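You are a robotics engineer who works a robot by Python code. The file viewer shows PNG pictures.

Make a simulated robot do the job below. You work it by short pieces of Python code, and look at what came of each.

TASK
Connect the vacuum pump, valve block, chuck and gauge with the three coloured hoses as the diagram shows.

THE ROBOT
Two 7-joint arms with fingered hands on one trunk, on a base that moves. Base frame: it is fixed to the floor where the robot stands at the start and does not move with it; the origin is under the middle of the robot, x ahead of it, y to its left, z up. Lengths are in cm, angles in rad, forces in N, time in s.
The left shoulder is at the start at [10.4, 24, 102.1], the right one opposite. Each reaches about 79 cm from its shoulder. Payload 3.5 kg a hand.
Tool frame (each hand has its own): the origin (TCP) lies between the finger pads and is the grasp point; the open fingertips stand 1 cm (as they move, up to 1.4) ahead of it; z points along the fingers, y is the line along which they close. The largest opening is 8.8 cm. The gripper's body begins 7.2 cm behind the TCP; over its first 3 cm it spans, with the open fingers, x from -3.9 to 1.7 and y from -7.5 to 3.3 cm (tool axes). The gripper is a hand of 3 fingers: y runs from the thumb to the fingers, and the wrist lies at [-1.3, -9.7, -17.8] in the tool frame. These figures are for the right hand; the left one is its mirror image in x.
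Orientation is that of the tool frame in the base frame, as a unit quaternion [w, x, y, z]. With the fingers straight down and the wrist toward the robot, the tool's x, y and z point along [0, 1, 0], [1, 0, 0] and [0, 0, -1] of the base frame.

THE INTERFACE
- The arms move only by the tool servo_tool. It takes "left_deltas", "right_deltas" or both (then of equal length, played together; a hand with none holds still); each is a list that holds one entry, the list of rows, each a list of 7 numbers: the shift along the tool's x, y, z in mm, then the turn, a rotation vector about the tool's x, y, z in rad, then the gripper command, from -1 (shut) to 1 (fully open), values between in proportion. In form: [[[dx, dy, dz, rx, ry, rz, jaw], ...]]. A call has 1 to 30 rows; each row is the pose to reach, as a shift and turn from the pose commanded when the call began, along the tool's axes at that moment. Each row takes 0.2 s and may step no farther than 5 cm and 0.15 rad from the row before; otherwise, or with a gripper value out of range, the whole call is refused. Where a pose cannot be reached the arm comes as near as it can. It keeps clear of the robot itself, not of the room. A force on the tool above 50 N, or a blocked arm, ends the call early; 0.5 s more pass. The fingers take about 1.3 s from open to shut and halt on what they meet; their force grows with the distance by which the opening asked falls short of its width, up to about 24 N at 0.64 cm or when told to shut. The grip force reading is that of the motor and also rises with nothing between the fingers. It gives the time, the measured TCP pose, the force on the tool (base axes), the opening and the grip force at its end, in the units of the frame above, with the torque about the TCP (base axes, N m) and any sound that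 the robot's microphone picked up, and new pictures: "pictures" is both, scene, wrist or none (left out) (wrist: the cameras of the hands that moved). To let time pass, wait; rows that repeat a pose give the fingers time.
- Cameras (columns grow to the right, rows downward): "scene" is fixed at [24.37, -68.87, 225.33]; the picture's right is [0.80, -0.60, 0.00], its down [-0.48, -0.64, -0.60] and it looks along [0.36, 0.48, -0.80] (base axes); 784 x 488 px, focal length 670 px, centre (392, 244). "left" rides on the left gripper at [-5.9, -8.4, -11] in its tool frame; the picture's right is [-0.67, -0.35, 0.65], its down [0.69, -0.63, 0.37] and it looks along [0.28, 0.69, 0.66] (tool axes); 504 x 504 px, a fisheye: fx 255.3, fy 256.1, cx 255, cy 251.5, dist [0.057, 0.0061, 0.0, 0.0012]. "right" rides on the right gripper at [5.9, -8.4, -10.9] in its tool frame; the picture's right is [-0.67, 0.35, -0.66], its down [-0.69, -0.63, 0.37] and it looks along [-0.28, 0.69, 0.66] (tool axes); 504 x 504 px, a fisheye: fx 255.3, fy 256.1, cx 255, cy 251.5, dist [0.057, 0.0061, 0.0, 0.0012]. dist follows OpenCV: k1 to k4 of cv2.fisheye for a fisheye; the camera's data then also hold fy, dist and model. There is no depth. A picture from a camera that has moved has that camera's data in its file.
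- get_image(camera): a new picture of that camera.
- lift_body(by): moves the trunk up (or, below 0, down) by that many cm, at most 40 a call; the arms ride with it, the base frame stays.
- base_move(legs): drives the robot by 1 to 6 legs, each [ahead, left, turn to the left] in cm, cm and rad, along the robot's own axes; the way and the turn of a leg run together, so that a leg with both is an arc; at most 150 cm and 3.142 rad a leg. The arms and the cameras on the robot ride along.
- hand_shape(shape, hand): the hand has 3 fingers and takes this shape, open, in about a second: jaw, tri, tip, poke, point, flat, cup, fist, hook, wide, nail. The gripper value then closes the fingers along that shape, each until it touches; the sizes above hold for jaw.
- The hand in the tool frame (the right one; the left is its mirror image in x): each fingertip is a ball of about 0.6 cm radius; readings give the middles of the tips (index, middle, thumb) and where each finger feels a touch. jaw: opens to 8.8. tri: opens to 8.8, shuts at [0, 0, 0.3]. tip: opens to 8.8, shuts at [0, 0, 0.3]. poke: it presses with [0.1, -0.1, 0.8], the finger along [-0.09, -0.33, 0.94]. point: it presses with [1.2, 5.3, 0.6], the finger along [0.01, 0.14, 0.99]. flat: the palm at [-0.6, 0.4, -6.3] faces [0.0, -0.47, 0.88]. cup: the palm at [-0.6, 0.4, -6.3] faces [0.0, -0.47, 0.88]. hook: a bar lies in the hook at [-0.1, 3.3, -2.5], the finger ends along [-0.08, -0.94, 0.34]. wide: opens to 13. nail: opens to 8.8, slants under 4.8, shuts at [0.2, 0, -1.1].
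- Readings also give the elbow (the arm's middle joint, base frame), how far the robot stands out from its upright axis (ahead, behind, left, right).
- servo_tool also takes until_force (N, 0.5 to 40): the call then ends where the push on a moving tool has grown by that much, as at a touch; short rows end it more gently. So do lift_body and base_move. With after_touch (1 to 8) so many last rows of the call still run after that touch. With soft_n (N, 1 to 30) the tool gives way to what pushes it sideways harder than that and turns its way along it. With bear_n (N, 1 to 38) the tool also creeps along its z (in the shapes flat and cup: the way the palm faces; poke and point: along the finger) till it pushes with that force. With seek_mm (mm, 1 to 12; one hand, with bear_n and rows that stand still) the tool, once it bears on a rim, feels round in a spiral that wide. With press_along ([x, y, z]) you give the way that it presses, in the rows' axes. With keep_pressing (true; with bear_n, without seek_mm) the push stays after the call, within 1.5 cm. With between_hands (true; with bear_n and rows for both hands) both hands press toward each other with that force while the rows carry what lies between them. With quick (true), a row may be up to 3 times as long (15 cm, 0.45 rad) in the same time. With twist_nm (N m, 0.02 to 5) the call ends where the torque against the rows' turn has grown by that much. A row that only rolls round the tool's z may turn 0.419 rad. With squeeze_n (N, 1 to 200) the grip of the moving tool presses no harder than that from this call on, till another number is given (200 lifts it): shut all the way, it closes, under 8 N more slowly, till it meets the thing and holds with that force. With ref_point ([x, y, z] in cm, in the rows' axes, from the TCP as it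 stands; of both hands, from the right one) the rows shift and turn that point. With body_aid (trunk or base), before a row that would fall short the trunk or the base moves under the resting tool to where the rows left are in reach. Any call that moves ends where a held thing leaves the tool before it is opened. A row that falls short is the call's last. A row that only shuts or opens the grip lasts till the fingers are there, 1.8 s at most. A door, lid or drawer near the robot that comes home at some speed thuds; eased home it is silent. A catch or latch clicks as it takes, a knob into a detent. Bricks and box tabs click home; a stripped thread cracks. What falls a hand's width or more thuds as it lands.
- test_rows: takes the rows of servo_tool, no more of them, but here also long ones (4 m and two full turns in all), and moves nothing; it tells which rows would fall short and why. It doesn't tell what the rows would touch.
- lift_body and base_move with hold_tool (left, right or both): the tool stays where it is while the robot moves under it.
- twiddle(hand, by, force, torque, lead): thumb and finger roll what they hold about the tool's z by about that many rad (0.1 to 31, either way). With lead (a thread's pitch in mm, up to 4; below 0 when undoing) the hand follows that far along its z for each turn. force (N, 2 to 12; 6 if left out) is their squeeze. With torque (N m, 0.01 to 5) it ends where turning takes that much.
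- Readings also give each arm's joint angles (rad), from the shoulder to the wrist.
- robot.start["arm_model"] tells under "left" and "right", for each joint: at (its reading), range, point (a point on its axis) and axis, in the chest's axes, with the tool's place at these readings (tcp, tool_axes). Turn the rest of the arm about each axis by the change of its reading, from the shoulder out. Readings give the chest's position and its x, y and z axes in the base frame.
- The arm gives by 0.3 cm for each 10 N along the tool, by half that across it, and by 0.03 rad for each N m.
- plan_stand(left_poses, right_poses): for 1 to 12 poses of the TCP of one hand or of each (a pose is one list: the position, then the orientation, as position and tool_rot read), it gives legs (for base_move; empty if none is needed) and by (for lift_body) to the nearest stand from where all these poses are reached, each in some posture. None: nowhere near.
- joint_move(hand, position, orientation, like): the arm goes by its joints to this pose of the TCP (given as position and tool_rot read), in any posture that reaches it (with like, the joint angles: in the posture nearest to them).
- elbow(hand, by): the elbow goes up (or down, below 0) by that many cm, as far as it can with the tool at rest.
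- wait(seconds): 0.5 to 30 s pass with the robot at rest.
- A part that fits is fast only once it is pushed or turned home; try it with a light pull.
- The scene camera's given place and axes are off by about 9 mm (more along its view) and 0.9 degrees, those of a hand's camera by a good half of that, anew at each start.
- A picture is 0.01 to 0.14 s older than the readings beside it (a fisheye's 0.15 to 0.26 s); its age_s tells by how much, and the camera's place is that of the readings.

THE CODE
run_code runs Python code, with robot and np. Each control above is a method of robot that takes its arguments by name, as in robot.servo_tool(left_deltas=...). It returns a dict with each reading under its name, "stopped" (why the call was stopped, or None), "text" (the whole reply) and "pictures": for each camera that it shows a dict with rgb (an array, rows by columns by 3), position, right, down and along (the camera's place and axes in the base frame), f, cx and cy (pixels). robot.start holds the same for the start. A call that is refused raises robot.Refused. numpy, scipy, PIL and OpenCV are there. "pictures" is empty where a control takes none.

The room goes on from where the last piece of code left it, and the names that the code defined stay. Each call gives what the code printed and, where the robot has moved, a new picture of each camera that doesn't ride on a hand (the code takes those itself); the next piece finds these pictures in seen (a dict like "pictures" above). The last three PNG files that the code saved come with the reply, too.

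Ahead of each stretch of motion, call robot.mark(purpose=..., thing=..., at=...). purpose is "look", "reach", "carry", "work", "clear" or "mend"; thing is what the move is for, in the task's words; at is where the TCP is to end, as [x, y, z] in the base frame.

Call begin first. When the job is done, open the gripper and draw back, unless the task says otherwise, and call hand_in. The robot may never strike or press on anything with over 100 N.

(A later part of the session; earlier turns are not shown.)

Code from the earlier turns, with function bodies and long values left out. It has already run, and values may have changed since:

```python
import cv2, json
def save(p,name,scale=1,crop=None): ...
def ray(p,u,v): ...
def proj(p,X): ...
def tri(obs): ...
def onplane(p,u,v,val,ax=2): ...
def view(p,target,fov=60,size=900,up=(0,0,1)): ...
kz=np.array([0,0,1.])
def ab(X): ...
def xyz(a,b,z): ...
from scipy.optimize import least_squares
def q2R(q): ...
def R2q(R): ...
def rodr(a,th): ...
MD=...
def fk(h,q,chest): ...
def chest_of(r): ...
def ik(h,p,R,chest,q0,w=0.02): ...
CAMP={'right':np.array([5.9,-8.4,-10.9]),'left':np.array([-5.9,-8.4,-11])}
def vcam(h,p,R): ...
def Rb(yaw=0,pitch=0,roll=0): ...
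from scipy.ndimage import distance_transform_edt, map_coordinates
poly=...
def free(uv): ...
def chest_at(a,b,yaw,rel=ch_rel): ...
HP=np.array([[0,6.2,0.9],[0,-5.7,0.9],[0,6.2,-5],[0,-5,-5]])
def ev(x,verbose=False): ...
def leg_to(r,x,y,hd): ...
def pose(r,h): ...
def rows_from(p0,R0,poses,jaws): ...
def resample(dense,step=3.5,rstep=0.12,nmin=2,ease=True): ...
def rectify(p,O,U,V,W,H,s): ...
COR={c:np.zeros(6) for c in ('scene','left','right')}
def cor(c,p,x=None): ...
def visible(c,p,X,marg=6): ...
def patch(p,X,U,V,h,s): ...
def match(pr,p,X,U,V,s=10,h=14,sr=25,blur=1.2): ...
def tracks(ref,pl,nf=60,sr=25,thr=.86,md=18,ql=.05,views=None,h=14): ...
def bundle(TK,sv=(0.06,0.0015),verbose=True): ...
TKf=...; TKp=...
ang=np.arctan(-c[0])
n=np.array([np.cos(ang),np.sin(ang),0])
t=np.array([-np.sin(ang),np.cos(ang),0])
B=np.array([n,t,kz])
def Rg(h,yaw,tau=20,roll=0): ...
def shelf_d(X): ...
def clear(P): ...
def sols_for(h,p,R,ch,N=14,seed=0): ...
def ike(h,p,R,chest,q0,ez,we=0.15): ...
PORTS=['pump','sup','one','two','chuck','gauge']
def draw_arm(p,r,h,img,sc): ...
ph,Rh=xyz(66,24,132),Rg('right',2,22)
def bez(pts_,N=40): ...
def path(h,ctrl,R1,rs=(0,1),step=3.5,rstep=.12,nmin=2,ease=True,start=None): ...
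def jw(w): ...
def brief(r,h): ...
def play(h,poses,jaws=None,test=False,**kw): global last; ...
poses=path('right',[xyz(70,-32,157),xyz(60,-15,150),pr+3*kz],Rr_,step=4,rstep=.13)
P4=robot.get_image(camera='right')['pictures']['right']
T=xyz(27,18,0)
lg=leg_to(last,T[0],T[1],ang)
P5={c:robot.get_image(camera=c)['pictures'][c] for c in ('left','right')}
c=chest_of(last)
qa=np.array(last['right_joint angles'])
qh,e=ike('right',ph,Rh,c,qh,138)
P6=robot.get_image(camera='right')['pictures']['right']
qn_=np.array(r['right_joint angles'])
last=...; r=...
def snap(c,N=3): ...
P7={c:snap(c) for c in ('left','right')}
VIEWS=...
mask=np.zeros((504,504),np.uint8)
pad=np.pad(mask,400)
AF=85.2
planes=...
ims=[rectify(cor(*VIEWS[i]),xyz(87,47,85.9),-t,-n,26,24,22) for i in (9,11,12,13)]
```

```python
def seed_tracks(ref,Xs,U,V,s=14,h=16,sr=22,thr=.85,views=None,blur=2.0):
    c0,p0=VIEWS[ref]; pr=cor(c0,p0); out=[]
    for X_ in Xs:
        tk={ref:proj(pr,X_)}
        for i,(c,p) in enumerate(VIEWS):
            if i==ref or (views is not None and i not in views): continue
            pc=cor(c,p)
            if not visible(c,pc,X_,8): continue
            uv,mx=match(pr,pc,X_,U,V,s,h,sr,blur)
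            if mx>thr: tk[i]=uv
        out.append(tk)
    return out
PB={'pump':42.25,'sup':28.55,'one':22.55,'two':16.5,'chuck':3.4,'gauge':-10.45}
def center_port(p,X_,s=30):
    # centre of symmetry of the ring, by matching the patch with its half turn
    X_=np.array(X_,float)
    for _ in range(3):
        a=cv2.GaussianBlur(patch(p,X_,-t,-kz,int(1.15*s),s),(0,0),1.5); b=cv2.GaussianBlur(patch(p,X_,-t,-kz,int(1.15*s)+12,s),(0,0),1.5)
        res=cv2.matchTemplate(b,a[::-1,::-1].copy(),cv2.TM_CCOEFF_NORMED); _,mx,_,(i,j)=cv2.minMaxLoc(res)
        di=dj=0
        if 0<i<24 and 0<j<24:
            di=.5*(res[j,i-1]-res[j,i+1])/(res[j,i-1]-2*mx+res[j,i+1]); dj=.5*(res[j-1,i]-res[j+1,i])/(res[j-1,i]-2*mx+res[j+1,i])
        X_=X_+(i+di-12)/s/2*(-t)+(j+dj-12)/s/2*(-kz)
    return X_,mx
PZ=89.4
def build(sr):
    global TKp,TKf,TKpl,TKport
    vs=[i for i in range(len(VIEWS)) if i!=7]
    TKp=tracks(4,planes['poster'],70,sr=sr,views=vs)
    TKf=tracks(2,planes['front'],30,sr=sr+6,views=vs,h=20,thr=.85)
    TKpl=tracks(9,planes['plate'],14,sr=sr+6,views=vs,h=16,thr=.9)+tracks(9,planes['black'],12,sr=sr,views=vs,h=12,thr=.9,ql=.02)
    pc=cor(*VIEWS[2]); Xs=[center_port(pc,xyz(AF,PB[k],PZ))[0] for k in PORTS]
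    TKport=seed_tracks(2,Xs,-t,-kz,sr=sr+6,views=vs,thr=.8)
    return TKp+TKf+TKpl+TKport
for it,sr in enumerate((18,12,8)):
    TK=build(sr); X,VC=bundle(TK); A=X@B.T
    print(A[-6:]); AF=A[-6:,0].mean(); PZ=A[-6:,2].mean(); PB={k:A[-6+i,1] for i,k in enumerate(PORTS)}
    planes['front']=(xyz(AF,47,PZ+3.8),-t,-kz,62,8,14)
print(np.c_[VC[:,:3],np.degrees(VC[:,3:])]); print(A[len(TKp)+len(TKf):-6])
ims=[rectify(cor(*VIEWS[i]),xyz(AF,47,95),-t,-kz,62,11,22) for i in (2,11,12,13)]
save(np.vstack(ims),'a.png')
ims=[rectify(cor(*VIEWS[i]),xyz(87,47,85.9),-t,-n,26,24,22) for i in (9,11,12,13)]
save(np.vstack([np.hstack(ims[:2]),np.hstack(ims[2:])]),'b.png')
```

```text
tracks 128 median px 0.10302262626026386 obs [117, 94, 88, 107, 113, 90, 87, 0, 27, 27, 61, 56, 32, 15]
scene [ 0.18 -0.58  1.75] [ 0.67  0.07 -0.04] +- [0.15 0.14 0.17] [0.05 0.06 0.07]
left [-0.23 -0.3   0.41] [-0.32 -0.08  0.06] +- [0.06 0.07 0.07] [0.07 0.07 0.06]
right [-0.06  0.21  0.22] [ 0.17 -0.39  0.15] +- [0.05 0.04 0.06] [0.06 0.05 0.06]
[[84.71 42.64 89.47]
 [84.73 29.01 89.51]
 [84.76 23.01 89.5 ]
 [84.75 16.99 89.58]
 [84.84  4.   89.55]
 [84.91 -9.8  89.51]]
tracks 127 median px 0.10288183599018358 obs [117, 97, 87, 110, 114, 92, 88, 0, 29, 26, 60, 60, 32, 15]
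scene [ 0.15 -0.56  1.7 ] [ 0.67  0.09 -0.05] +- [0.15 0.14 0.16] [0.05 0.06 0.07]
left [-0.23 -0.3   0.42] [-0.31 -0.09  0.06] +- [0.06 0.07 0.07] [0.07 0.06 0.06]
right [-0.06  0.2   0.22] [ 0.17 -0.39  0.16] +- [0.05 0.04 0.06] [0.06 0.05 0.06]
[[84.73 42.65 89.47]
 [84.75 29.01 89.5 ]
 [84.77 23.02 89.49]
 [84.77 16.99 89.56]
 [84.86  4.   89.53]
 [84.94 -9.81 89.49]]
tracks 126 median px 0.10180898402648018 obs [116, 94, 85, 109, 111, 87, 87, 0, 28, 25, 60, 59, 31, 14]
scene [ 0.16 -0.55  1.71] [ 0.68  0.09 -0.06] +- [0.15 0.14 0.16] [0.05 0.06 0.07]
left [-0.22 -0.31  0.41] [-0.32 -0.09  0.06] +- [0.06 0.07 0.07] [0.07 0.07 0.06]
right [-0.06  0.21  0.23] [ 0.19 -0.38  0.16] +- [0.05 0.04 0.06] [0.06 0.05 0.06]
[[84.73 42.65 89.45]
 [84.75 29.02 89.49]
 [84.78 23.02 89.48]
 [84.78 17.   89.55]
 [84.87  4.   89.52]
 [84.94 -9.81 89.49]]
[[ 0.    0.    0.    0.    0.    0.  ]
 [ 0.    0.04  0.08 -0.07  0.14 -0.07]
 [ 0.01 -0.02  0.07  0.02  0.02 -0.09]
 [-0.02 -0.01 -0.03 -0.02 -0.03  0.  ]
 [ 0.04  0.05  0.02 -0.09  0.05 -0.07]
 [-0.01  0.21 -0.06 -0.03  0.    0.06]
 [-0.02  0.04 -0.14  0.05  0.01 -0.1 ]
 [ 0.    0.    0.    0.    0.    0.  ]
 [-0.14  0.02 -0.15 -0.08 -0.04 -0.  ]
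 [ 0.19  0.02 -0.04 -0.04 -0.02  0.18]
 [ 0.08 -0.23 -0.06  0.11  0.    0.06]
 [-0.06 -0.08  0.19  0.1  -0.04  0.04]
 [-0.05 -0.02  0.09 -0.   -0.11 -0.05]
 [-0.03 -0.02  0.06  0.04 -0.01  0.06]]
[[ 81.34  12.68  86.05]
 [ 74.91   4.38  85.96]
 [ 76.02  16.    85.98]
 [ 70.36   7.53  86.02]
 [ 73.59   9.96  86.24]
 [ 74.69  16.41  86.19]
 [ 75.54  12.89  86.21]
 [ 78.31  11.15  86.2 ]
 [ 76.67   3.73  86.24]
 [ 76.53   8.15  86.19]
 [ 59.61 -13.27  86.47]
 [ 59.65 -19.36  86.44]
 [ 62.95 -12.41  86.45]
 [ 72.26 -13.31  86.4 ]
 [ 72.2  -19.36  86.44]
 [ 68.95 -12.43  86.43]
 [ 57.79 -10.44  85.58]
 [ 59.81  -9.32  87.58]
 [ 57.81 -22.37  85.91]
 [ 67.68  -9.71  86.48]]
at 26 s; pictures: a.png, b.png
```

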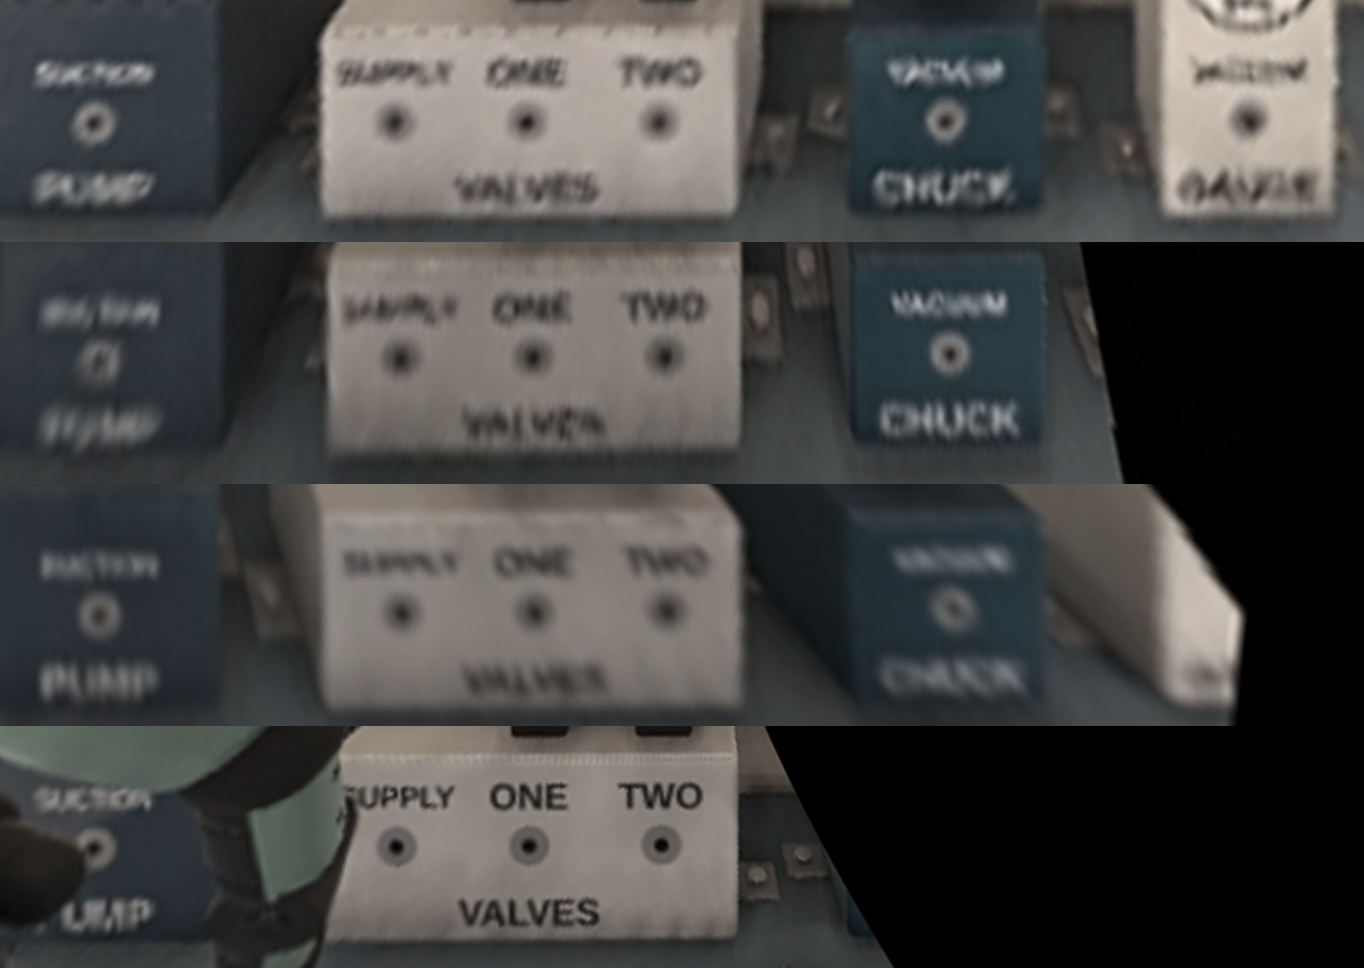

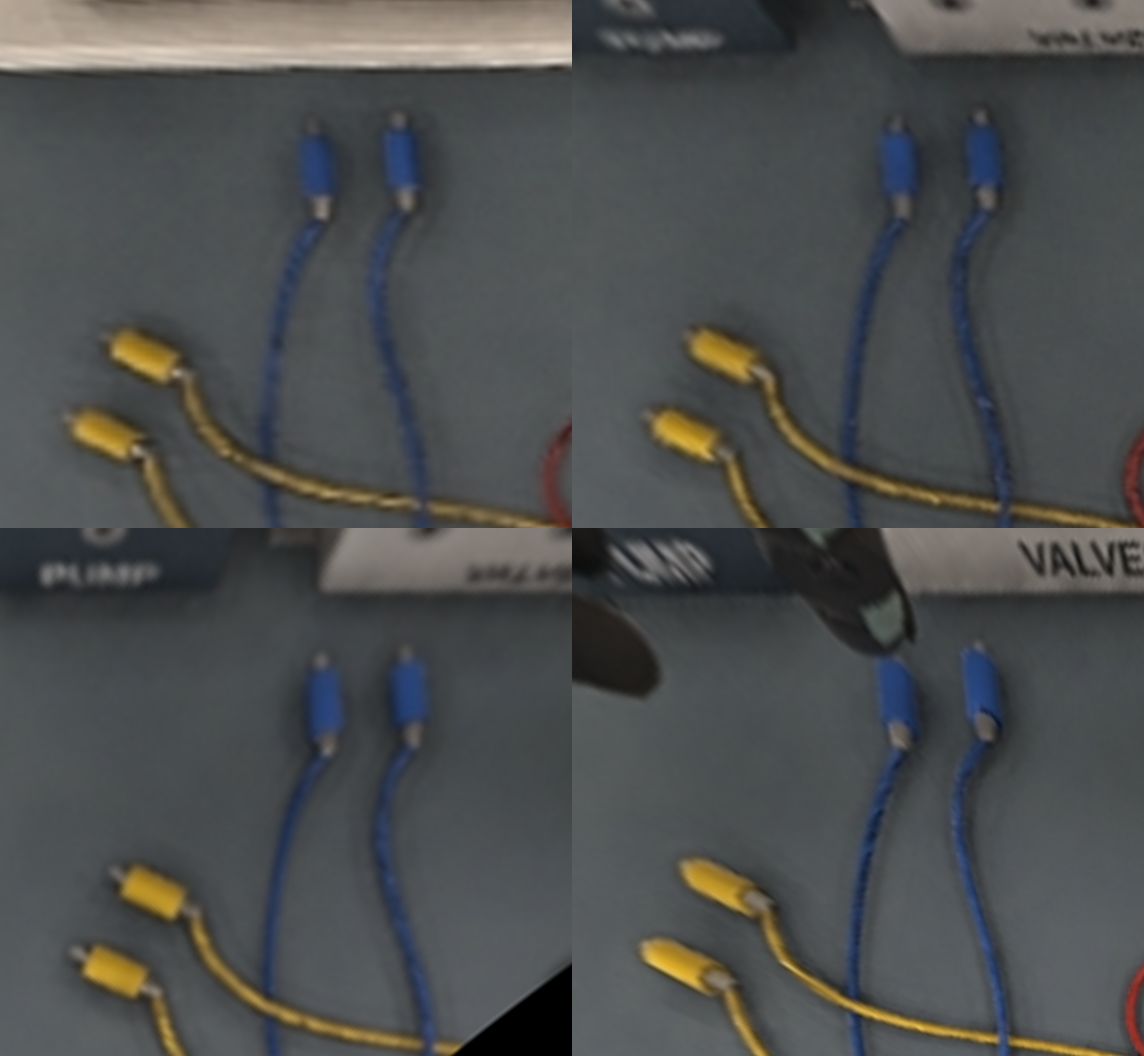

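```python
from scipy.spatial import ConvexHull
TZ=85.3
def colmap(rgb,col):
    f=rgb.astype(np.float32); r,g,b=f[...,0],f[...,1],f[...,2]
    return {'blue':b-(r+g)/2,'red':r-(g+b)/2,'yellow':(r+g)/2-b}[col]
def dvec(yaw,pitch=0):
    y,p=np.radians(yaw),np.radians(pitch); return np.cos(p)*(np.cos(y)*n+np.sin(y)*t)+np.sin(p)*kz
def cyl_pts(c,d,rad,l0,l1,N=40):
    u=np.cross(d,kz); u/=np.linalg.norm(u); v=np.cross(d,u); th=np.linspace(0,2*np.pi,N,endpoint=False)
    ring=rad*(np.cos(th)[:,None]*u+np.sin(th)[:,None]*v); return np.r_[c+l0*d+ring,c+l1*d+ring]
def sdist(uv,G):
    eq=ConvexHull(uv).equations; return (G@eq[:,:2].T+eq[:,2]).max(-1)
PR,PL=0.78,2.6
def fit_plug(views,col,x0,free_=(0,1,3),show=None,occ=None):
    # x = a,b,z,yaw,pitch,radius,length
    x0=np.array(list(x0)+[0,PR,PL][len(x0)-4:],float); free_=list(free_); out=None
    for it in range(3):
        data=[]
        for vi,p in enumerate(views):
            c=xyz(*x0[:3]); d=dvec(x0[3],x0[4]); uv=proj(p,cyl_pts(c,d,x0[5],-x0[6]/2,x0[6]/2)); sc=p['f']/np.linalg.norm(c-p['position'])
            lo=np.maximum(uv.min(0)-12,0).astype(int); hi=np.minimum(uv.max(0)+12,p['rgb'].shape[1::-1]).astype(int)
            G=np.stack(np.meshgrid(np.arange(lo[0],hi[0]),np.arange(lo[1],hi[1])),-1).reshape(-1,2)
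            keep=sdist(uv,G)<max(2.5,0.45*sc)
            keep&=sdist(proj(p,cyl_pts(c,d,.42,-x0[6]/2-1.6,-x0[6]/2)),G)>0.5
            rgb=p['rgb'][G[:,1],G[:,0]].astype(float)
            if occ is not None: keep&=occ(p,G)
            cm=colmap(p['rgb'],col)[G[:,1],G[:,0]]; G=G[keep]; cm=cm[keep]; s=sdist(uv,G)
            fg=np.percentile(cm[s<0],60); bg=np.median(cm[s>1.2]); data.append((p,G,np.clip((cm-bg)/(fg-bg),-.2,1.)))
        def f(y):
            x=x0.copy(); x[free_]=y; c=xyz(*x[:3]); d=dvec(x[3],x[4])
            return np.concatenate([1/(1+np.exp(np.clip(sdist(proj(p,cyl_pts(c,d,x[5],-x[6]/2,x[6]/2)),G)/.6,-30,30)))-m for p,G,m in data])
        s=least_squares(f,x0[free_],x_scale=np.array([1,1,1,30,30,1,1])[free_],diff_step=None,loss='soft_l1',f_scale=.3); x0[free_]=s.x
    if show:
        ims=[]
        for p in views:
            c=xyz(*x0[:3]); d=dvec(x0[3],x0[4]); dist=np.linalg.norm(c-p['position']); v=view(p,c,np.degrees(2*np.arctan(3.5/dist)),360,up=d)
            uv=proj(v,cyl_pts(c,d,x0[5],-x0[6]/2,x0[6]/2)); im=v['rgb'].copy(); cv2.polylines(im,[uv[ConvexHull(uv).vertices].astype(np.int32)],True,(255,255,255),1); ims.append(im)
        save(np.hstack(ims),show)
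    return x0
V=[cor(*VIEWS[i]) for i in (9,11,12,13)]
for nm,col,x0 in [('b2','blue',(79.87,28.3,86.1,5)),('y2','yellow',(71.1,40.2,86.1,60)),('y1','yellow',(67.3,41.9,86.1,62))]:
    x=fit_plug(V,col,x0,(0,1,2,3,5,6),show={'b2':'a.png','y2':'b.png'}.get(nm)); print(nm,x)
def sim(h,poses,r=None,verbose=False):
    r=r or last; c=chest_of(r); q=np.array(r[h+'_joint angles']); off=np.array(r[h+'_position'])-fk(h,q,c)[0]; mc=99; me=0; mz=999; mm=9
    for p,R in poses:
        q,e=ik(h,p-off,R,c,q); P=fk(h,q,c)[2]+off; cl=min(clear(P),shelf_d(p+R@CAMP[h])-3); mc=min(mc,cl); me=max(me,e); mz=min(mz,P[3][2]); mm=min(mm,np.minimum(q-MD[h]['rng'][:,0],MD[h]['rng'][:,1]-q).min())
        if verbose: print(ab(p).round(1),'W',ab(P[5]).round(),'E',ab(P[3]).round(),q,'clr %.1f'%cl)
    print('sim: rows',len(poses),'shelf clr %.1f'%mc,'ik err %.2f'%me,'elbow zmin %.0f'%mz,'joint margin %.2f'%mm,'end E',ab(P[3]).round(),'W',ab(P[5]).round(),'q',q)
    return mc
poses=path('right',[xyz(69,27,92),xyz(78.5,28.3,89.5)],Rg('right',5,22),step=2.5)
sim('right',poses,verbose=True)
```

```text
b2 [79.67 28.43 85.91  4.43  0.    0.65  2.14]
y2 [70.68 40.15 85.7  62.89  0.    0.67  2.5 ]
y1 [67.07 41.91 85.71 63.78  0.    0.67  2.44]
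[ 66.4  24.3 100. ] W [ 61.  15. 117.] E [ 67. -13. 113.] [ 1.92  0.77 -1.07  2.18  1.76 -1.35  0.61] clr 4.2
[67.3 25.  97.9] W [ 62.  15. 115.] E [ 68. -13. 111.] [ 1.87  0.73 -1.1   2.16  1.69 -1.33  0.58] clr 4.1
[68.5 25.7 96. ] W [ 64.  16. 113.] E [ 68. -12. 110.] [ 1.82  0.7  -1.12  2.12  1.63 -1.3   0.53] clr 4.5
[70.  26.3 94.2] W [ 65.  16. 111.] E [ 68. -12. 108.] [ 1.78  0.68 -1.13  2.07  1.59 -1.28  0.47] clr 4.7
[71.8 26.9 92.7] W [ 67.  17. 110.] E [ 68. -12. 107.] [ 1.74  0.65 -1.15  2.    1.56 -1.24  0.39] clr 3.6
[73.7 27.4 91.4] W [ 69.  17. 108.] E [ 68. -11. 105.] [ 1.71  0.63 -1.15  1.93  1.55 -1.21  0.3 ] clr 2.6
[75.8 27.9 90.4] W [ 71.  18. 107.] E [ 68. -11. 104.] [ 1.68  0.6  -1.15  1.84  1.55 -1.18  0.2 ] clr 2.0
[77.6 28.2 89.8] W [ 73.  18. 107.] E [ 69. -10. 104.] [ 1.67  0.58 -1.15  1.76  1.57 -1.16  0.11] clr 1.7
[78.5 28.3 89.5] W [ 74.  18. 106.] E [ 69. -10. 103.] [ 1.66  0.57 -1.14  1.72  1.58 -1.15  0.07] clr 1.7
sim: rows 9 shelf clr 1.7 ik err 0.00 elbow zmin 103 joint margin 0.33 end E [ 69. -10. 103.] W [ 74.  18. 106.] q [ 1.66  0.57 -1.14  1.72  1.58 -1.15  0.07]
at 26 s; pictures: a.png, b.png
```

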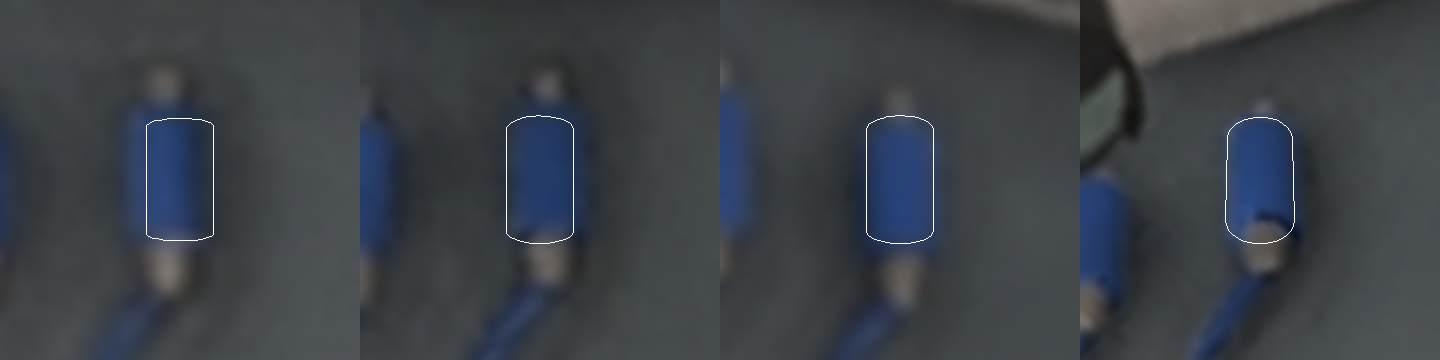

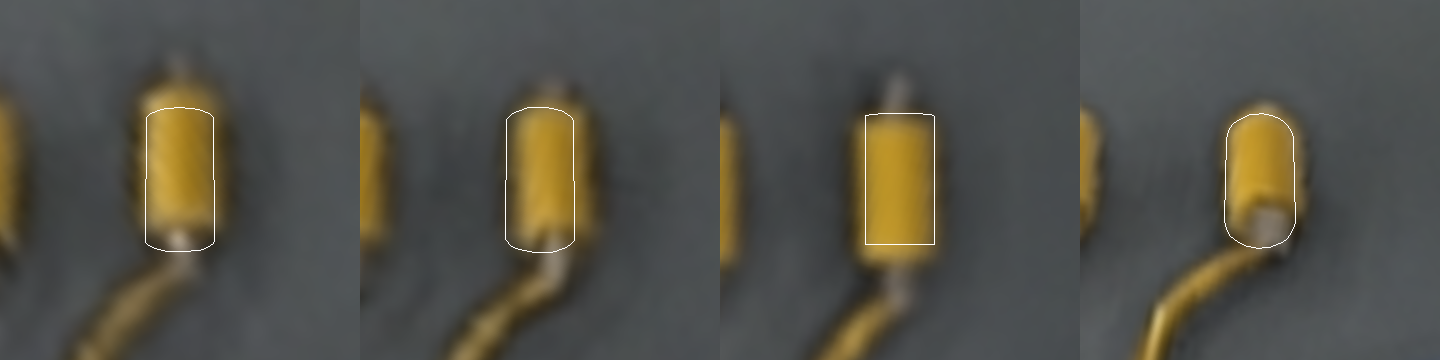

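```python
def colmap(rgb,col):
    f=rgb.astype(np.float32)+4; r,g,b=f[...,0],f[...,1],f[...,2]; s=(r+g+b)
    return {'blue':b-(r+g)/2,'red':r-(g+b)/2,'yellow':(r+g)/2-b}[col]/s**.8
poses=path('right',[xyz(68,27,90.5),xyz(77.5,28.3,89.2)],Rg('right',4.5,22),step=2.5)
sim('right',poses)
robot.mark(purpose='reach',thing='blue hose',at=xyz(79.2,28.3,86.3).round(1).tolist())
r=play('right',poses,jw(2.9))
P8=snap('right'); save(P8,'r.png',2); VIEWS.append(('right',P8))
pc=cor('right',P8); save(view(pc,xyz(81,28.3,86),50),'a.png')
```

```text
sim: rows 9 shelf clr 2.3 ik err 0.00 elbow zmin 104 joint margin 0.32 end E [ 69. -10. 104.] W [ 73.  18. 106.] q [ 1.66  0.57 -1.16  1.76  1.55 -1.15  0.12]
right t 28.7 stopped None | tcp [77.51 28.22 89.13] F [-0.34  0.45  0.7 ] T [-0.   -0.03 -0.02] open 2.85 grip 0.1 | q [ 1.67  0.58 -1.16  1.77  1.53 -1.14  0.13] E [ 68. -10. 104.] chest z 105.37
    right joints allow a turn about the tool's z of: [1.92, -4.189]
    tips [[0.52, 2.07, 0.24], [-0.89, 1.91, 0.29], [0.01, -2.06, 0.24]]
at 29 s; pictures: scene, r.png, a.png
```

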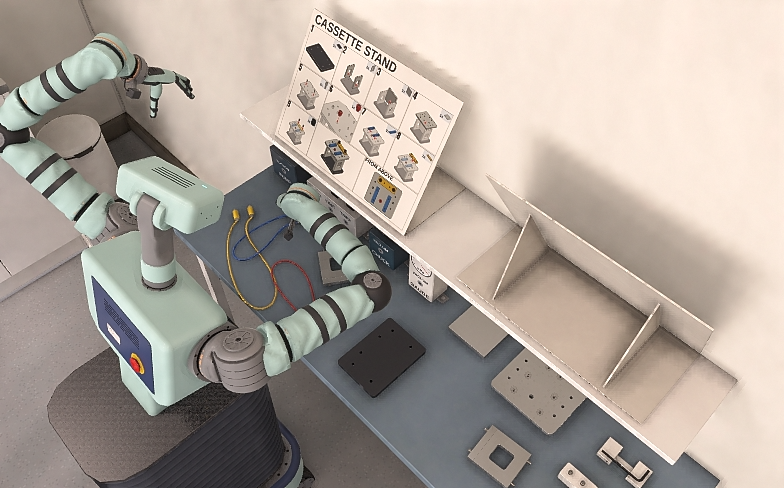

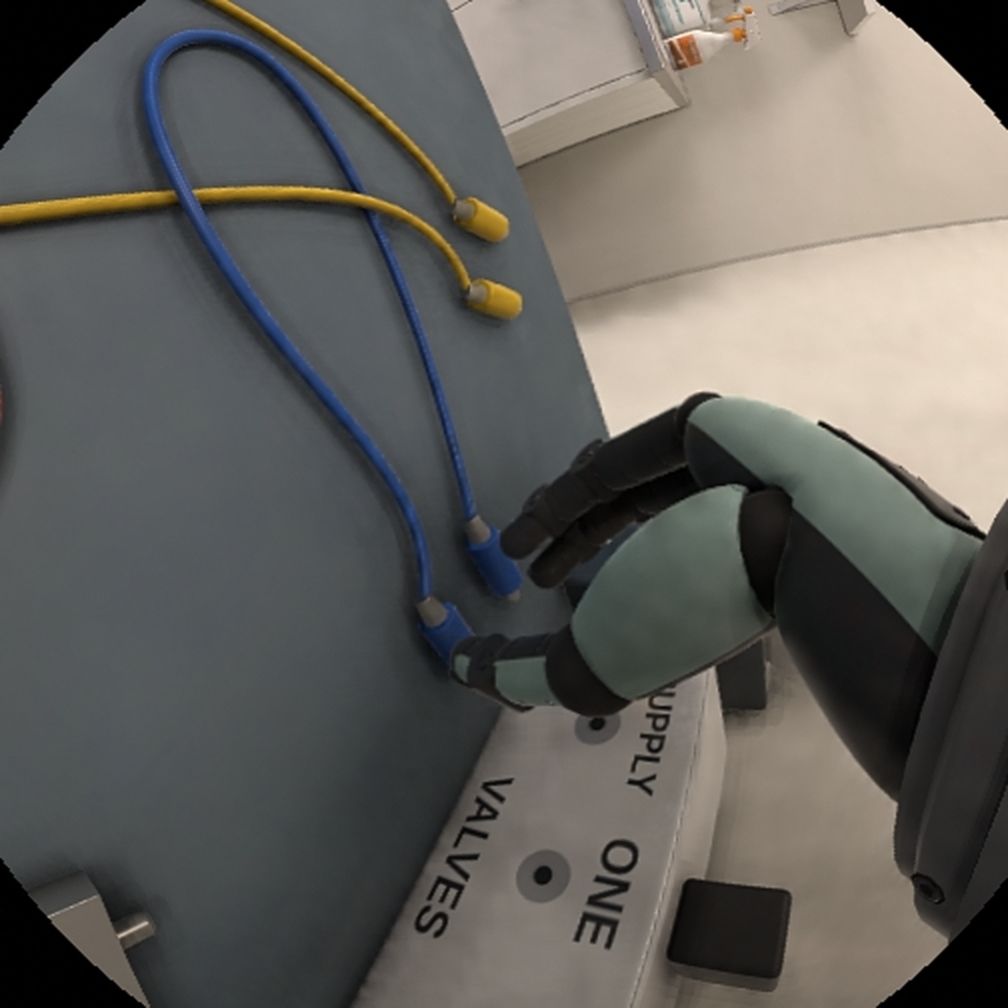

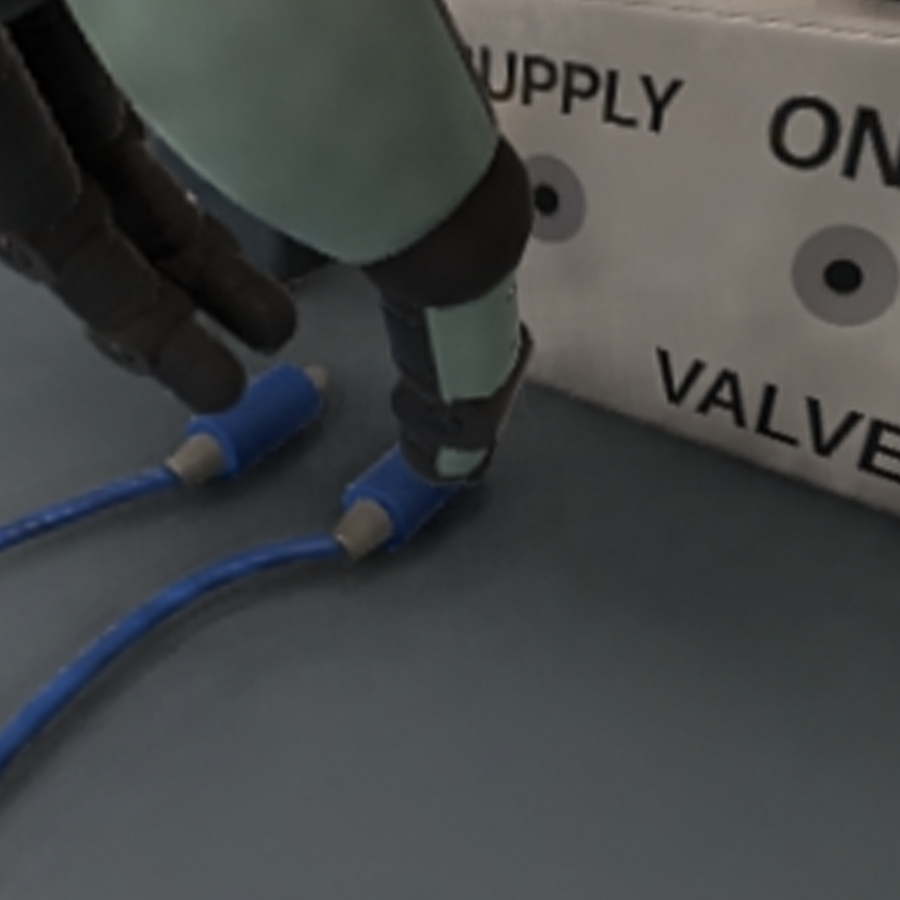

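```python
def front_tracks(ref,views=None,nf=40):
    return tracks(ref,(xyz(AF,47,93.2),-t,-kz,62,7.6,24),nf,sr=14,h=24,thr=.85,md=22,views=views,ql=.08)
PX={k:xyz(*A[-6+i]) for i,k in enumerate(PORTS)}
def port_tracks():
    out=[]
    for k in PORTS:
        tk={}
        for i,(c,p) in enumerate(VIEWS):
            if i in SKIP or k in BUSY.get(i,()): continue
            pc=cor(c,p); d=np.linalg.norm(PX[k]-pc['position'])
            if not visible(c,pc,PX[k],255*0.9/d): continue
            X_,mx=center_port(pc,PX[k])
            if mx>.9 and np.linalg.norm(X_-PX[k])<.45: tk[i]=proj(pc,X_)
        out.append(tk)
    return out
SKIP={7,6,8,9}; BUSY={}
TKbase=TKp+TKf+TKpl
def rebundle(extra=()):
    global TKbase,X,VC,A,PX,AF
    TKbase=TKbase+list(extra); TKport=port_tracks(); X,VC=bundle(TKbase+TKport,sv=(0.08,0.0015)); A=X@B.T
    PX={k:X[-6+i] for i,k in enumerate(PORTS)}
    for i,k in enumerate(PORTS): print(k,A[-6+i],sorted(TKport[i]))
    print('view corr (last 4)\n',np.c_[VC[-4:,:3],np.degrees(VC[-4:,3:])])
rebundle(front_tracks(14,views=[2,11,12,13,14])+front_tracks(13,views=[2,11,12,13,14]))
def cv(i): c,p=VIEWS[i]; return cor(c,p,COR[c]+(VC[i] if i<len(VC) else 0))
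V=[cv(i) for i in (9,11,12,13,14)]
for nm,col,x0,vv in [('y2','yellow',(70.8,40.2,86.0,62),V),('y1','yellow',(67.2,41.9,86.0,63),V),('b2','blue',(79.8,28.4,86.0,5),V[:4])]:
    x=fit_plug(vv,col,x0,(0,1,2,3,5,6),show={'b2':'a.png','y2':'b.png'}.get(nm)); print(nm,x)
save(np.hstack([rectify(cv(14),xyz(AF,32,94),-t,-kz,14,10,50),rectify(cv(14),xyz(84,35,86.0),-t,-n,10,10,50)]),'c.png')
```

```text
tracks 138 median px 0.09526292562926167 obs [114, 94, 96, 109, 111, 83, 87, 0, 28, 25, 61, 69, 36, 26, 7]
scene [ 0.1  -0.52  1.77] [ 0.72  0.12 -0.11] +- [0.15 0.14 0.17] [0.05 0.06 0.07]
left [-0.21 -0.31  0.43] [-0.3  -0.13  0.03] +- [0.07 0.08 0.08] [0.07 0.07 0.07]
right [-0.08  0.2   0.23] [ 0.22 -0.35  0.13] +- [0.06 0.05 0.07] [0.06 0.05 0.06]
pump [84.81 42.65 89.47] [2, 3, 4, 10, 12]
sup [84.8  29.02 89.54] [0, 1, 2, 3, 4, 10, 11, 12]
one [84.81 23.02 89.57] [0, 1, 2, 3, 4, 10, 11, 12, 13, 14]
two [84.84 17.01 89.58] [0, 1, 2, 3, 4, 10, 11, 12, 13]
chuck [84.91  4.01 89.61] [1, 2, 3, 4, 10, 11]
gauge [85.   -9.79 89.54] [0, 1, 2, 3, 4]
view corr (last 4)
 [[-0.03 -0.08  0.2   0.04 -0.04  0.01]
 [-0.08 -0.03  0.11  0.01 -0.09 -0.05]
 [-0.    0.03  0.08 -0.    0.03  0.03]
 [-0.09 -0.09  0.03  0.03 -0.03  0.01]]
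y2 [70.95 40.39 85.5  64.69  0.    0.72  2.44]
y1 [67.33 42.16 85.5  64.34  0.    0.72  2.38]
b2 [79.78 28.51 85.75  5.24  0.    0.7   2.21]
at 29 s; pictures: b.png, a.png, c.png
```

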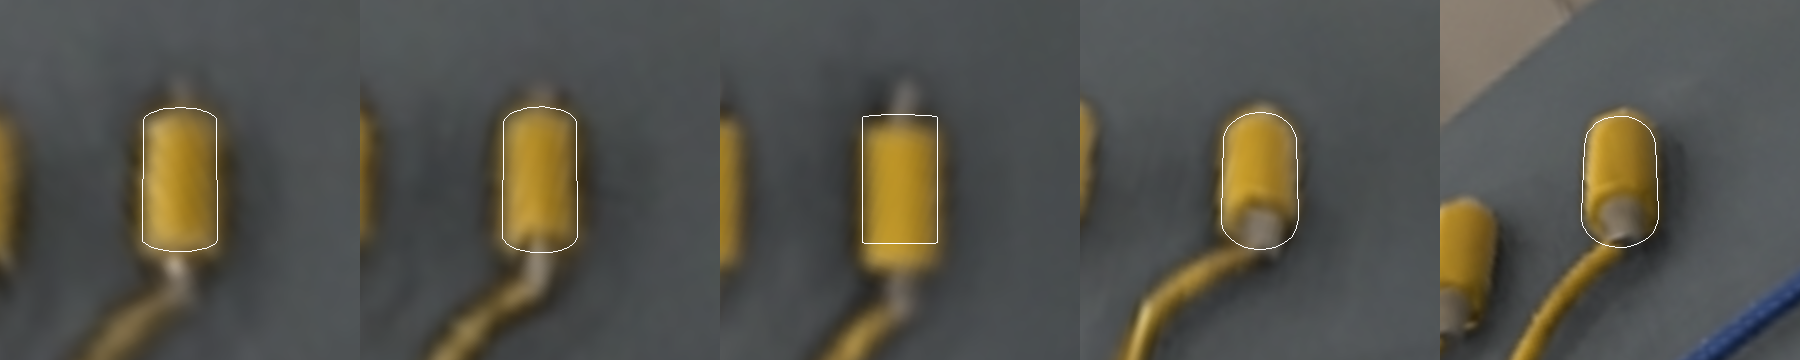

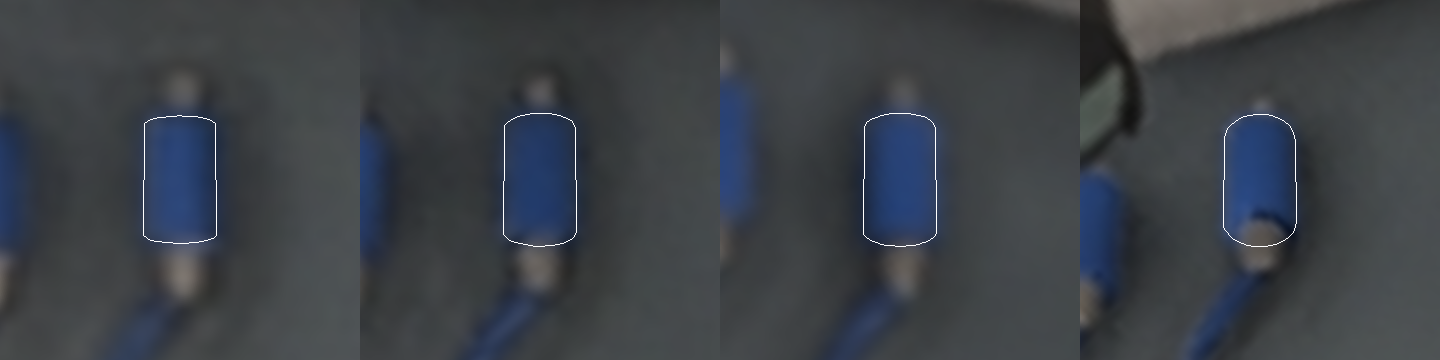

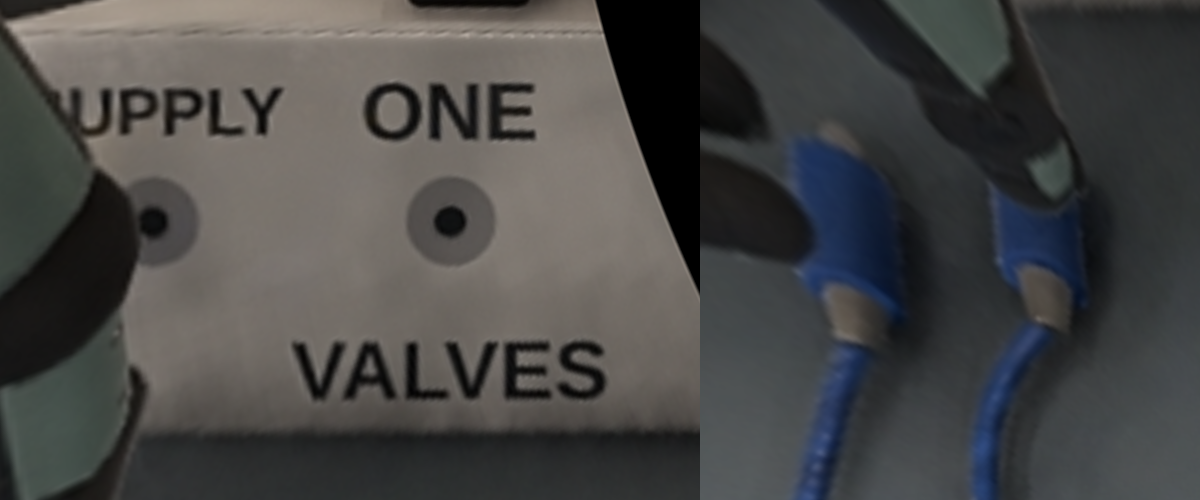

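```python
PR,PL=0.75,2.6
def overlay(p,c,d,half=3.2,size=420,up=None):
    dist=np.linalg.norm(c-p['position']); v=view(p,c,np.degrees(2*np.arctan(half/dist)),size,up=d if up is None else up); im=v['rgb'].copy()
    im=np.clip(255*(im/255.)**.7,0,255).astype(np.uint8)
    for rad,l0,l1,colr in [(PR,-PL/2,PL/2,(255,255,255)),(PR,-PL/2,-PL/2+.001,(255,255,255)),(.25,PL/2,PL/2+.9,(0,255,0)),(.4,-PL/2-.9,-PL/2,(0,255,255))]:
        uv=proj(v,cyl_pts(c,d,rad,l0,l1)); cv2.polylines(im,[(uv[ConvexHull(uv).vertices]*16).astype(np.int32)],True,colr,1,cv2.LINE_AA,4)
    return im
rowsim=[]
for c,d in [(xyz(70.65,39.95,86.05),dvec(63)),(xyz(79.7,28.42,86.05),dvec(5)),(xyz(79.5,32.3,86.05),dvec(5))]:
    rowsim.append(np.hstack([overlay(p,c,d,size=360) for p in V]))
save(np.vstack(rowsim),'a.png')
```

```text
at 29 s; pictures: a.png
```

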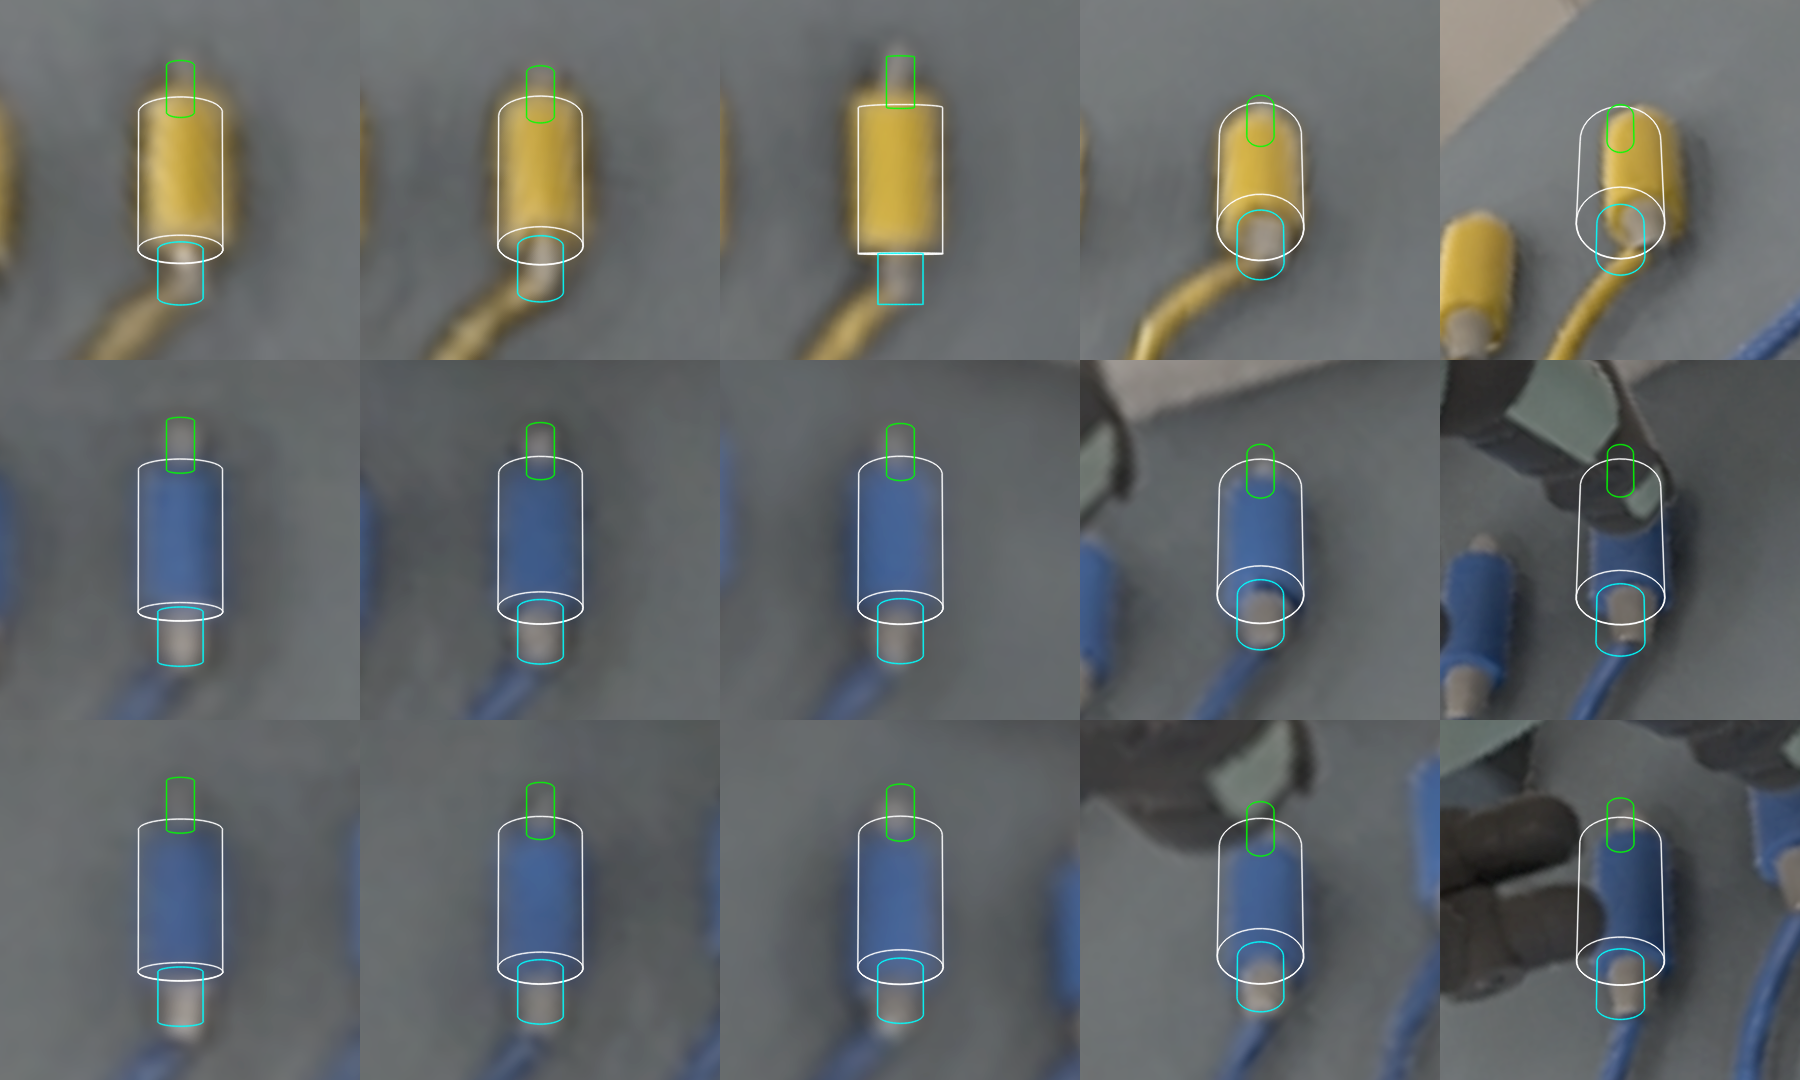

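```python
PR,PL=0.69,2.4; TAU=18
Rk=Rg('right',5,TAU); g=xyz(79.04,28.33,86.3)
poses=path('right',[g+1.8*kz-.3*n,g+.4*kz],Rk,step=.9)
poses+=[(g+dz*kz,Rk) for dz in np.arange(.33,-.3,-.06)]
robot.mark(purpose='reach',thing='blue hose',at=g.round(1).tolist())
r=play('right',poses,jw(2.9),until_force=2.0)
P9=snap('right'); VIEWS.append(('right',P9)); pc=cor('right',P9)
save(P9,'r.png',2)
save(np.hstack([overlay(pc,xyz(79.53,28.37,85.99),dvec(5),3.2,700),overlay(cor('left',snap('left')),xyz(79.53,28.37,85.99),dvec(5),6,700)]),'a.png')
```

```text
right t 32.2 stopped stopped in row 14 (right hand): the force on the tool changed by as much as was asked; the commanded pose now lies on the row's line, as far along as the tool got | tcp [79.26 28.55 86.24] F [0.24 0.27 0.5 ] T [-0.   -0.02 -0.02] open 2.85 grip 0.0 | q [ 1.62  0.54 -1.17  1.64  1.61 -1.1  -0.02] E [ 68. -10. 102.] chest z 105.37
    right_touch: [[0.81, 2.24, 1.06], -, -]
    right joints allow a turn about the tool's z of: [2.269, -1.92]
    stopped in row 14 (right hand): the force on the tool changed by as much as was asked; the commanded pose now lies on the row's line, as far along as the tool got
    tips [[0.6, 1.94, 0.36], [-0.89, 1.91, 0.29], [0.01, -2.06, 0.24]]
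at 32 s; pictures: scene, r.png, a.png
```

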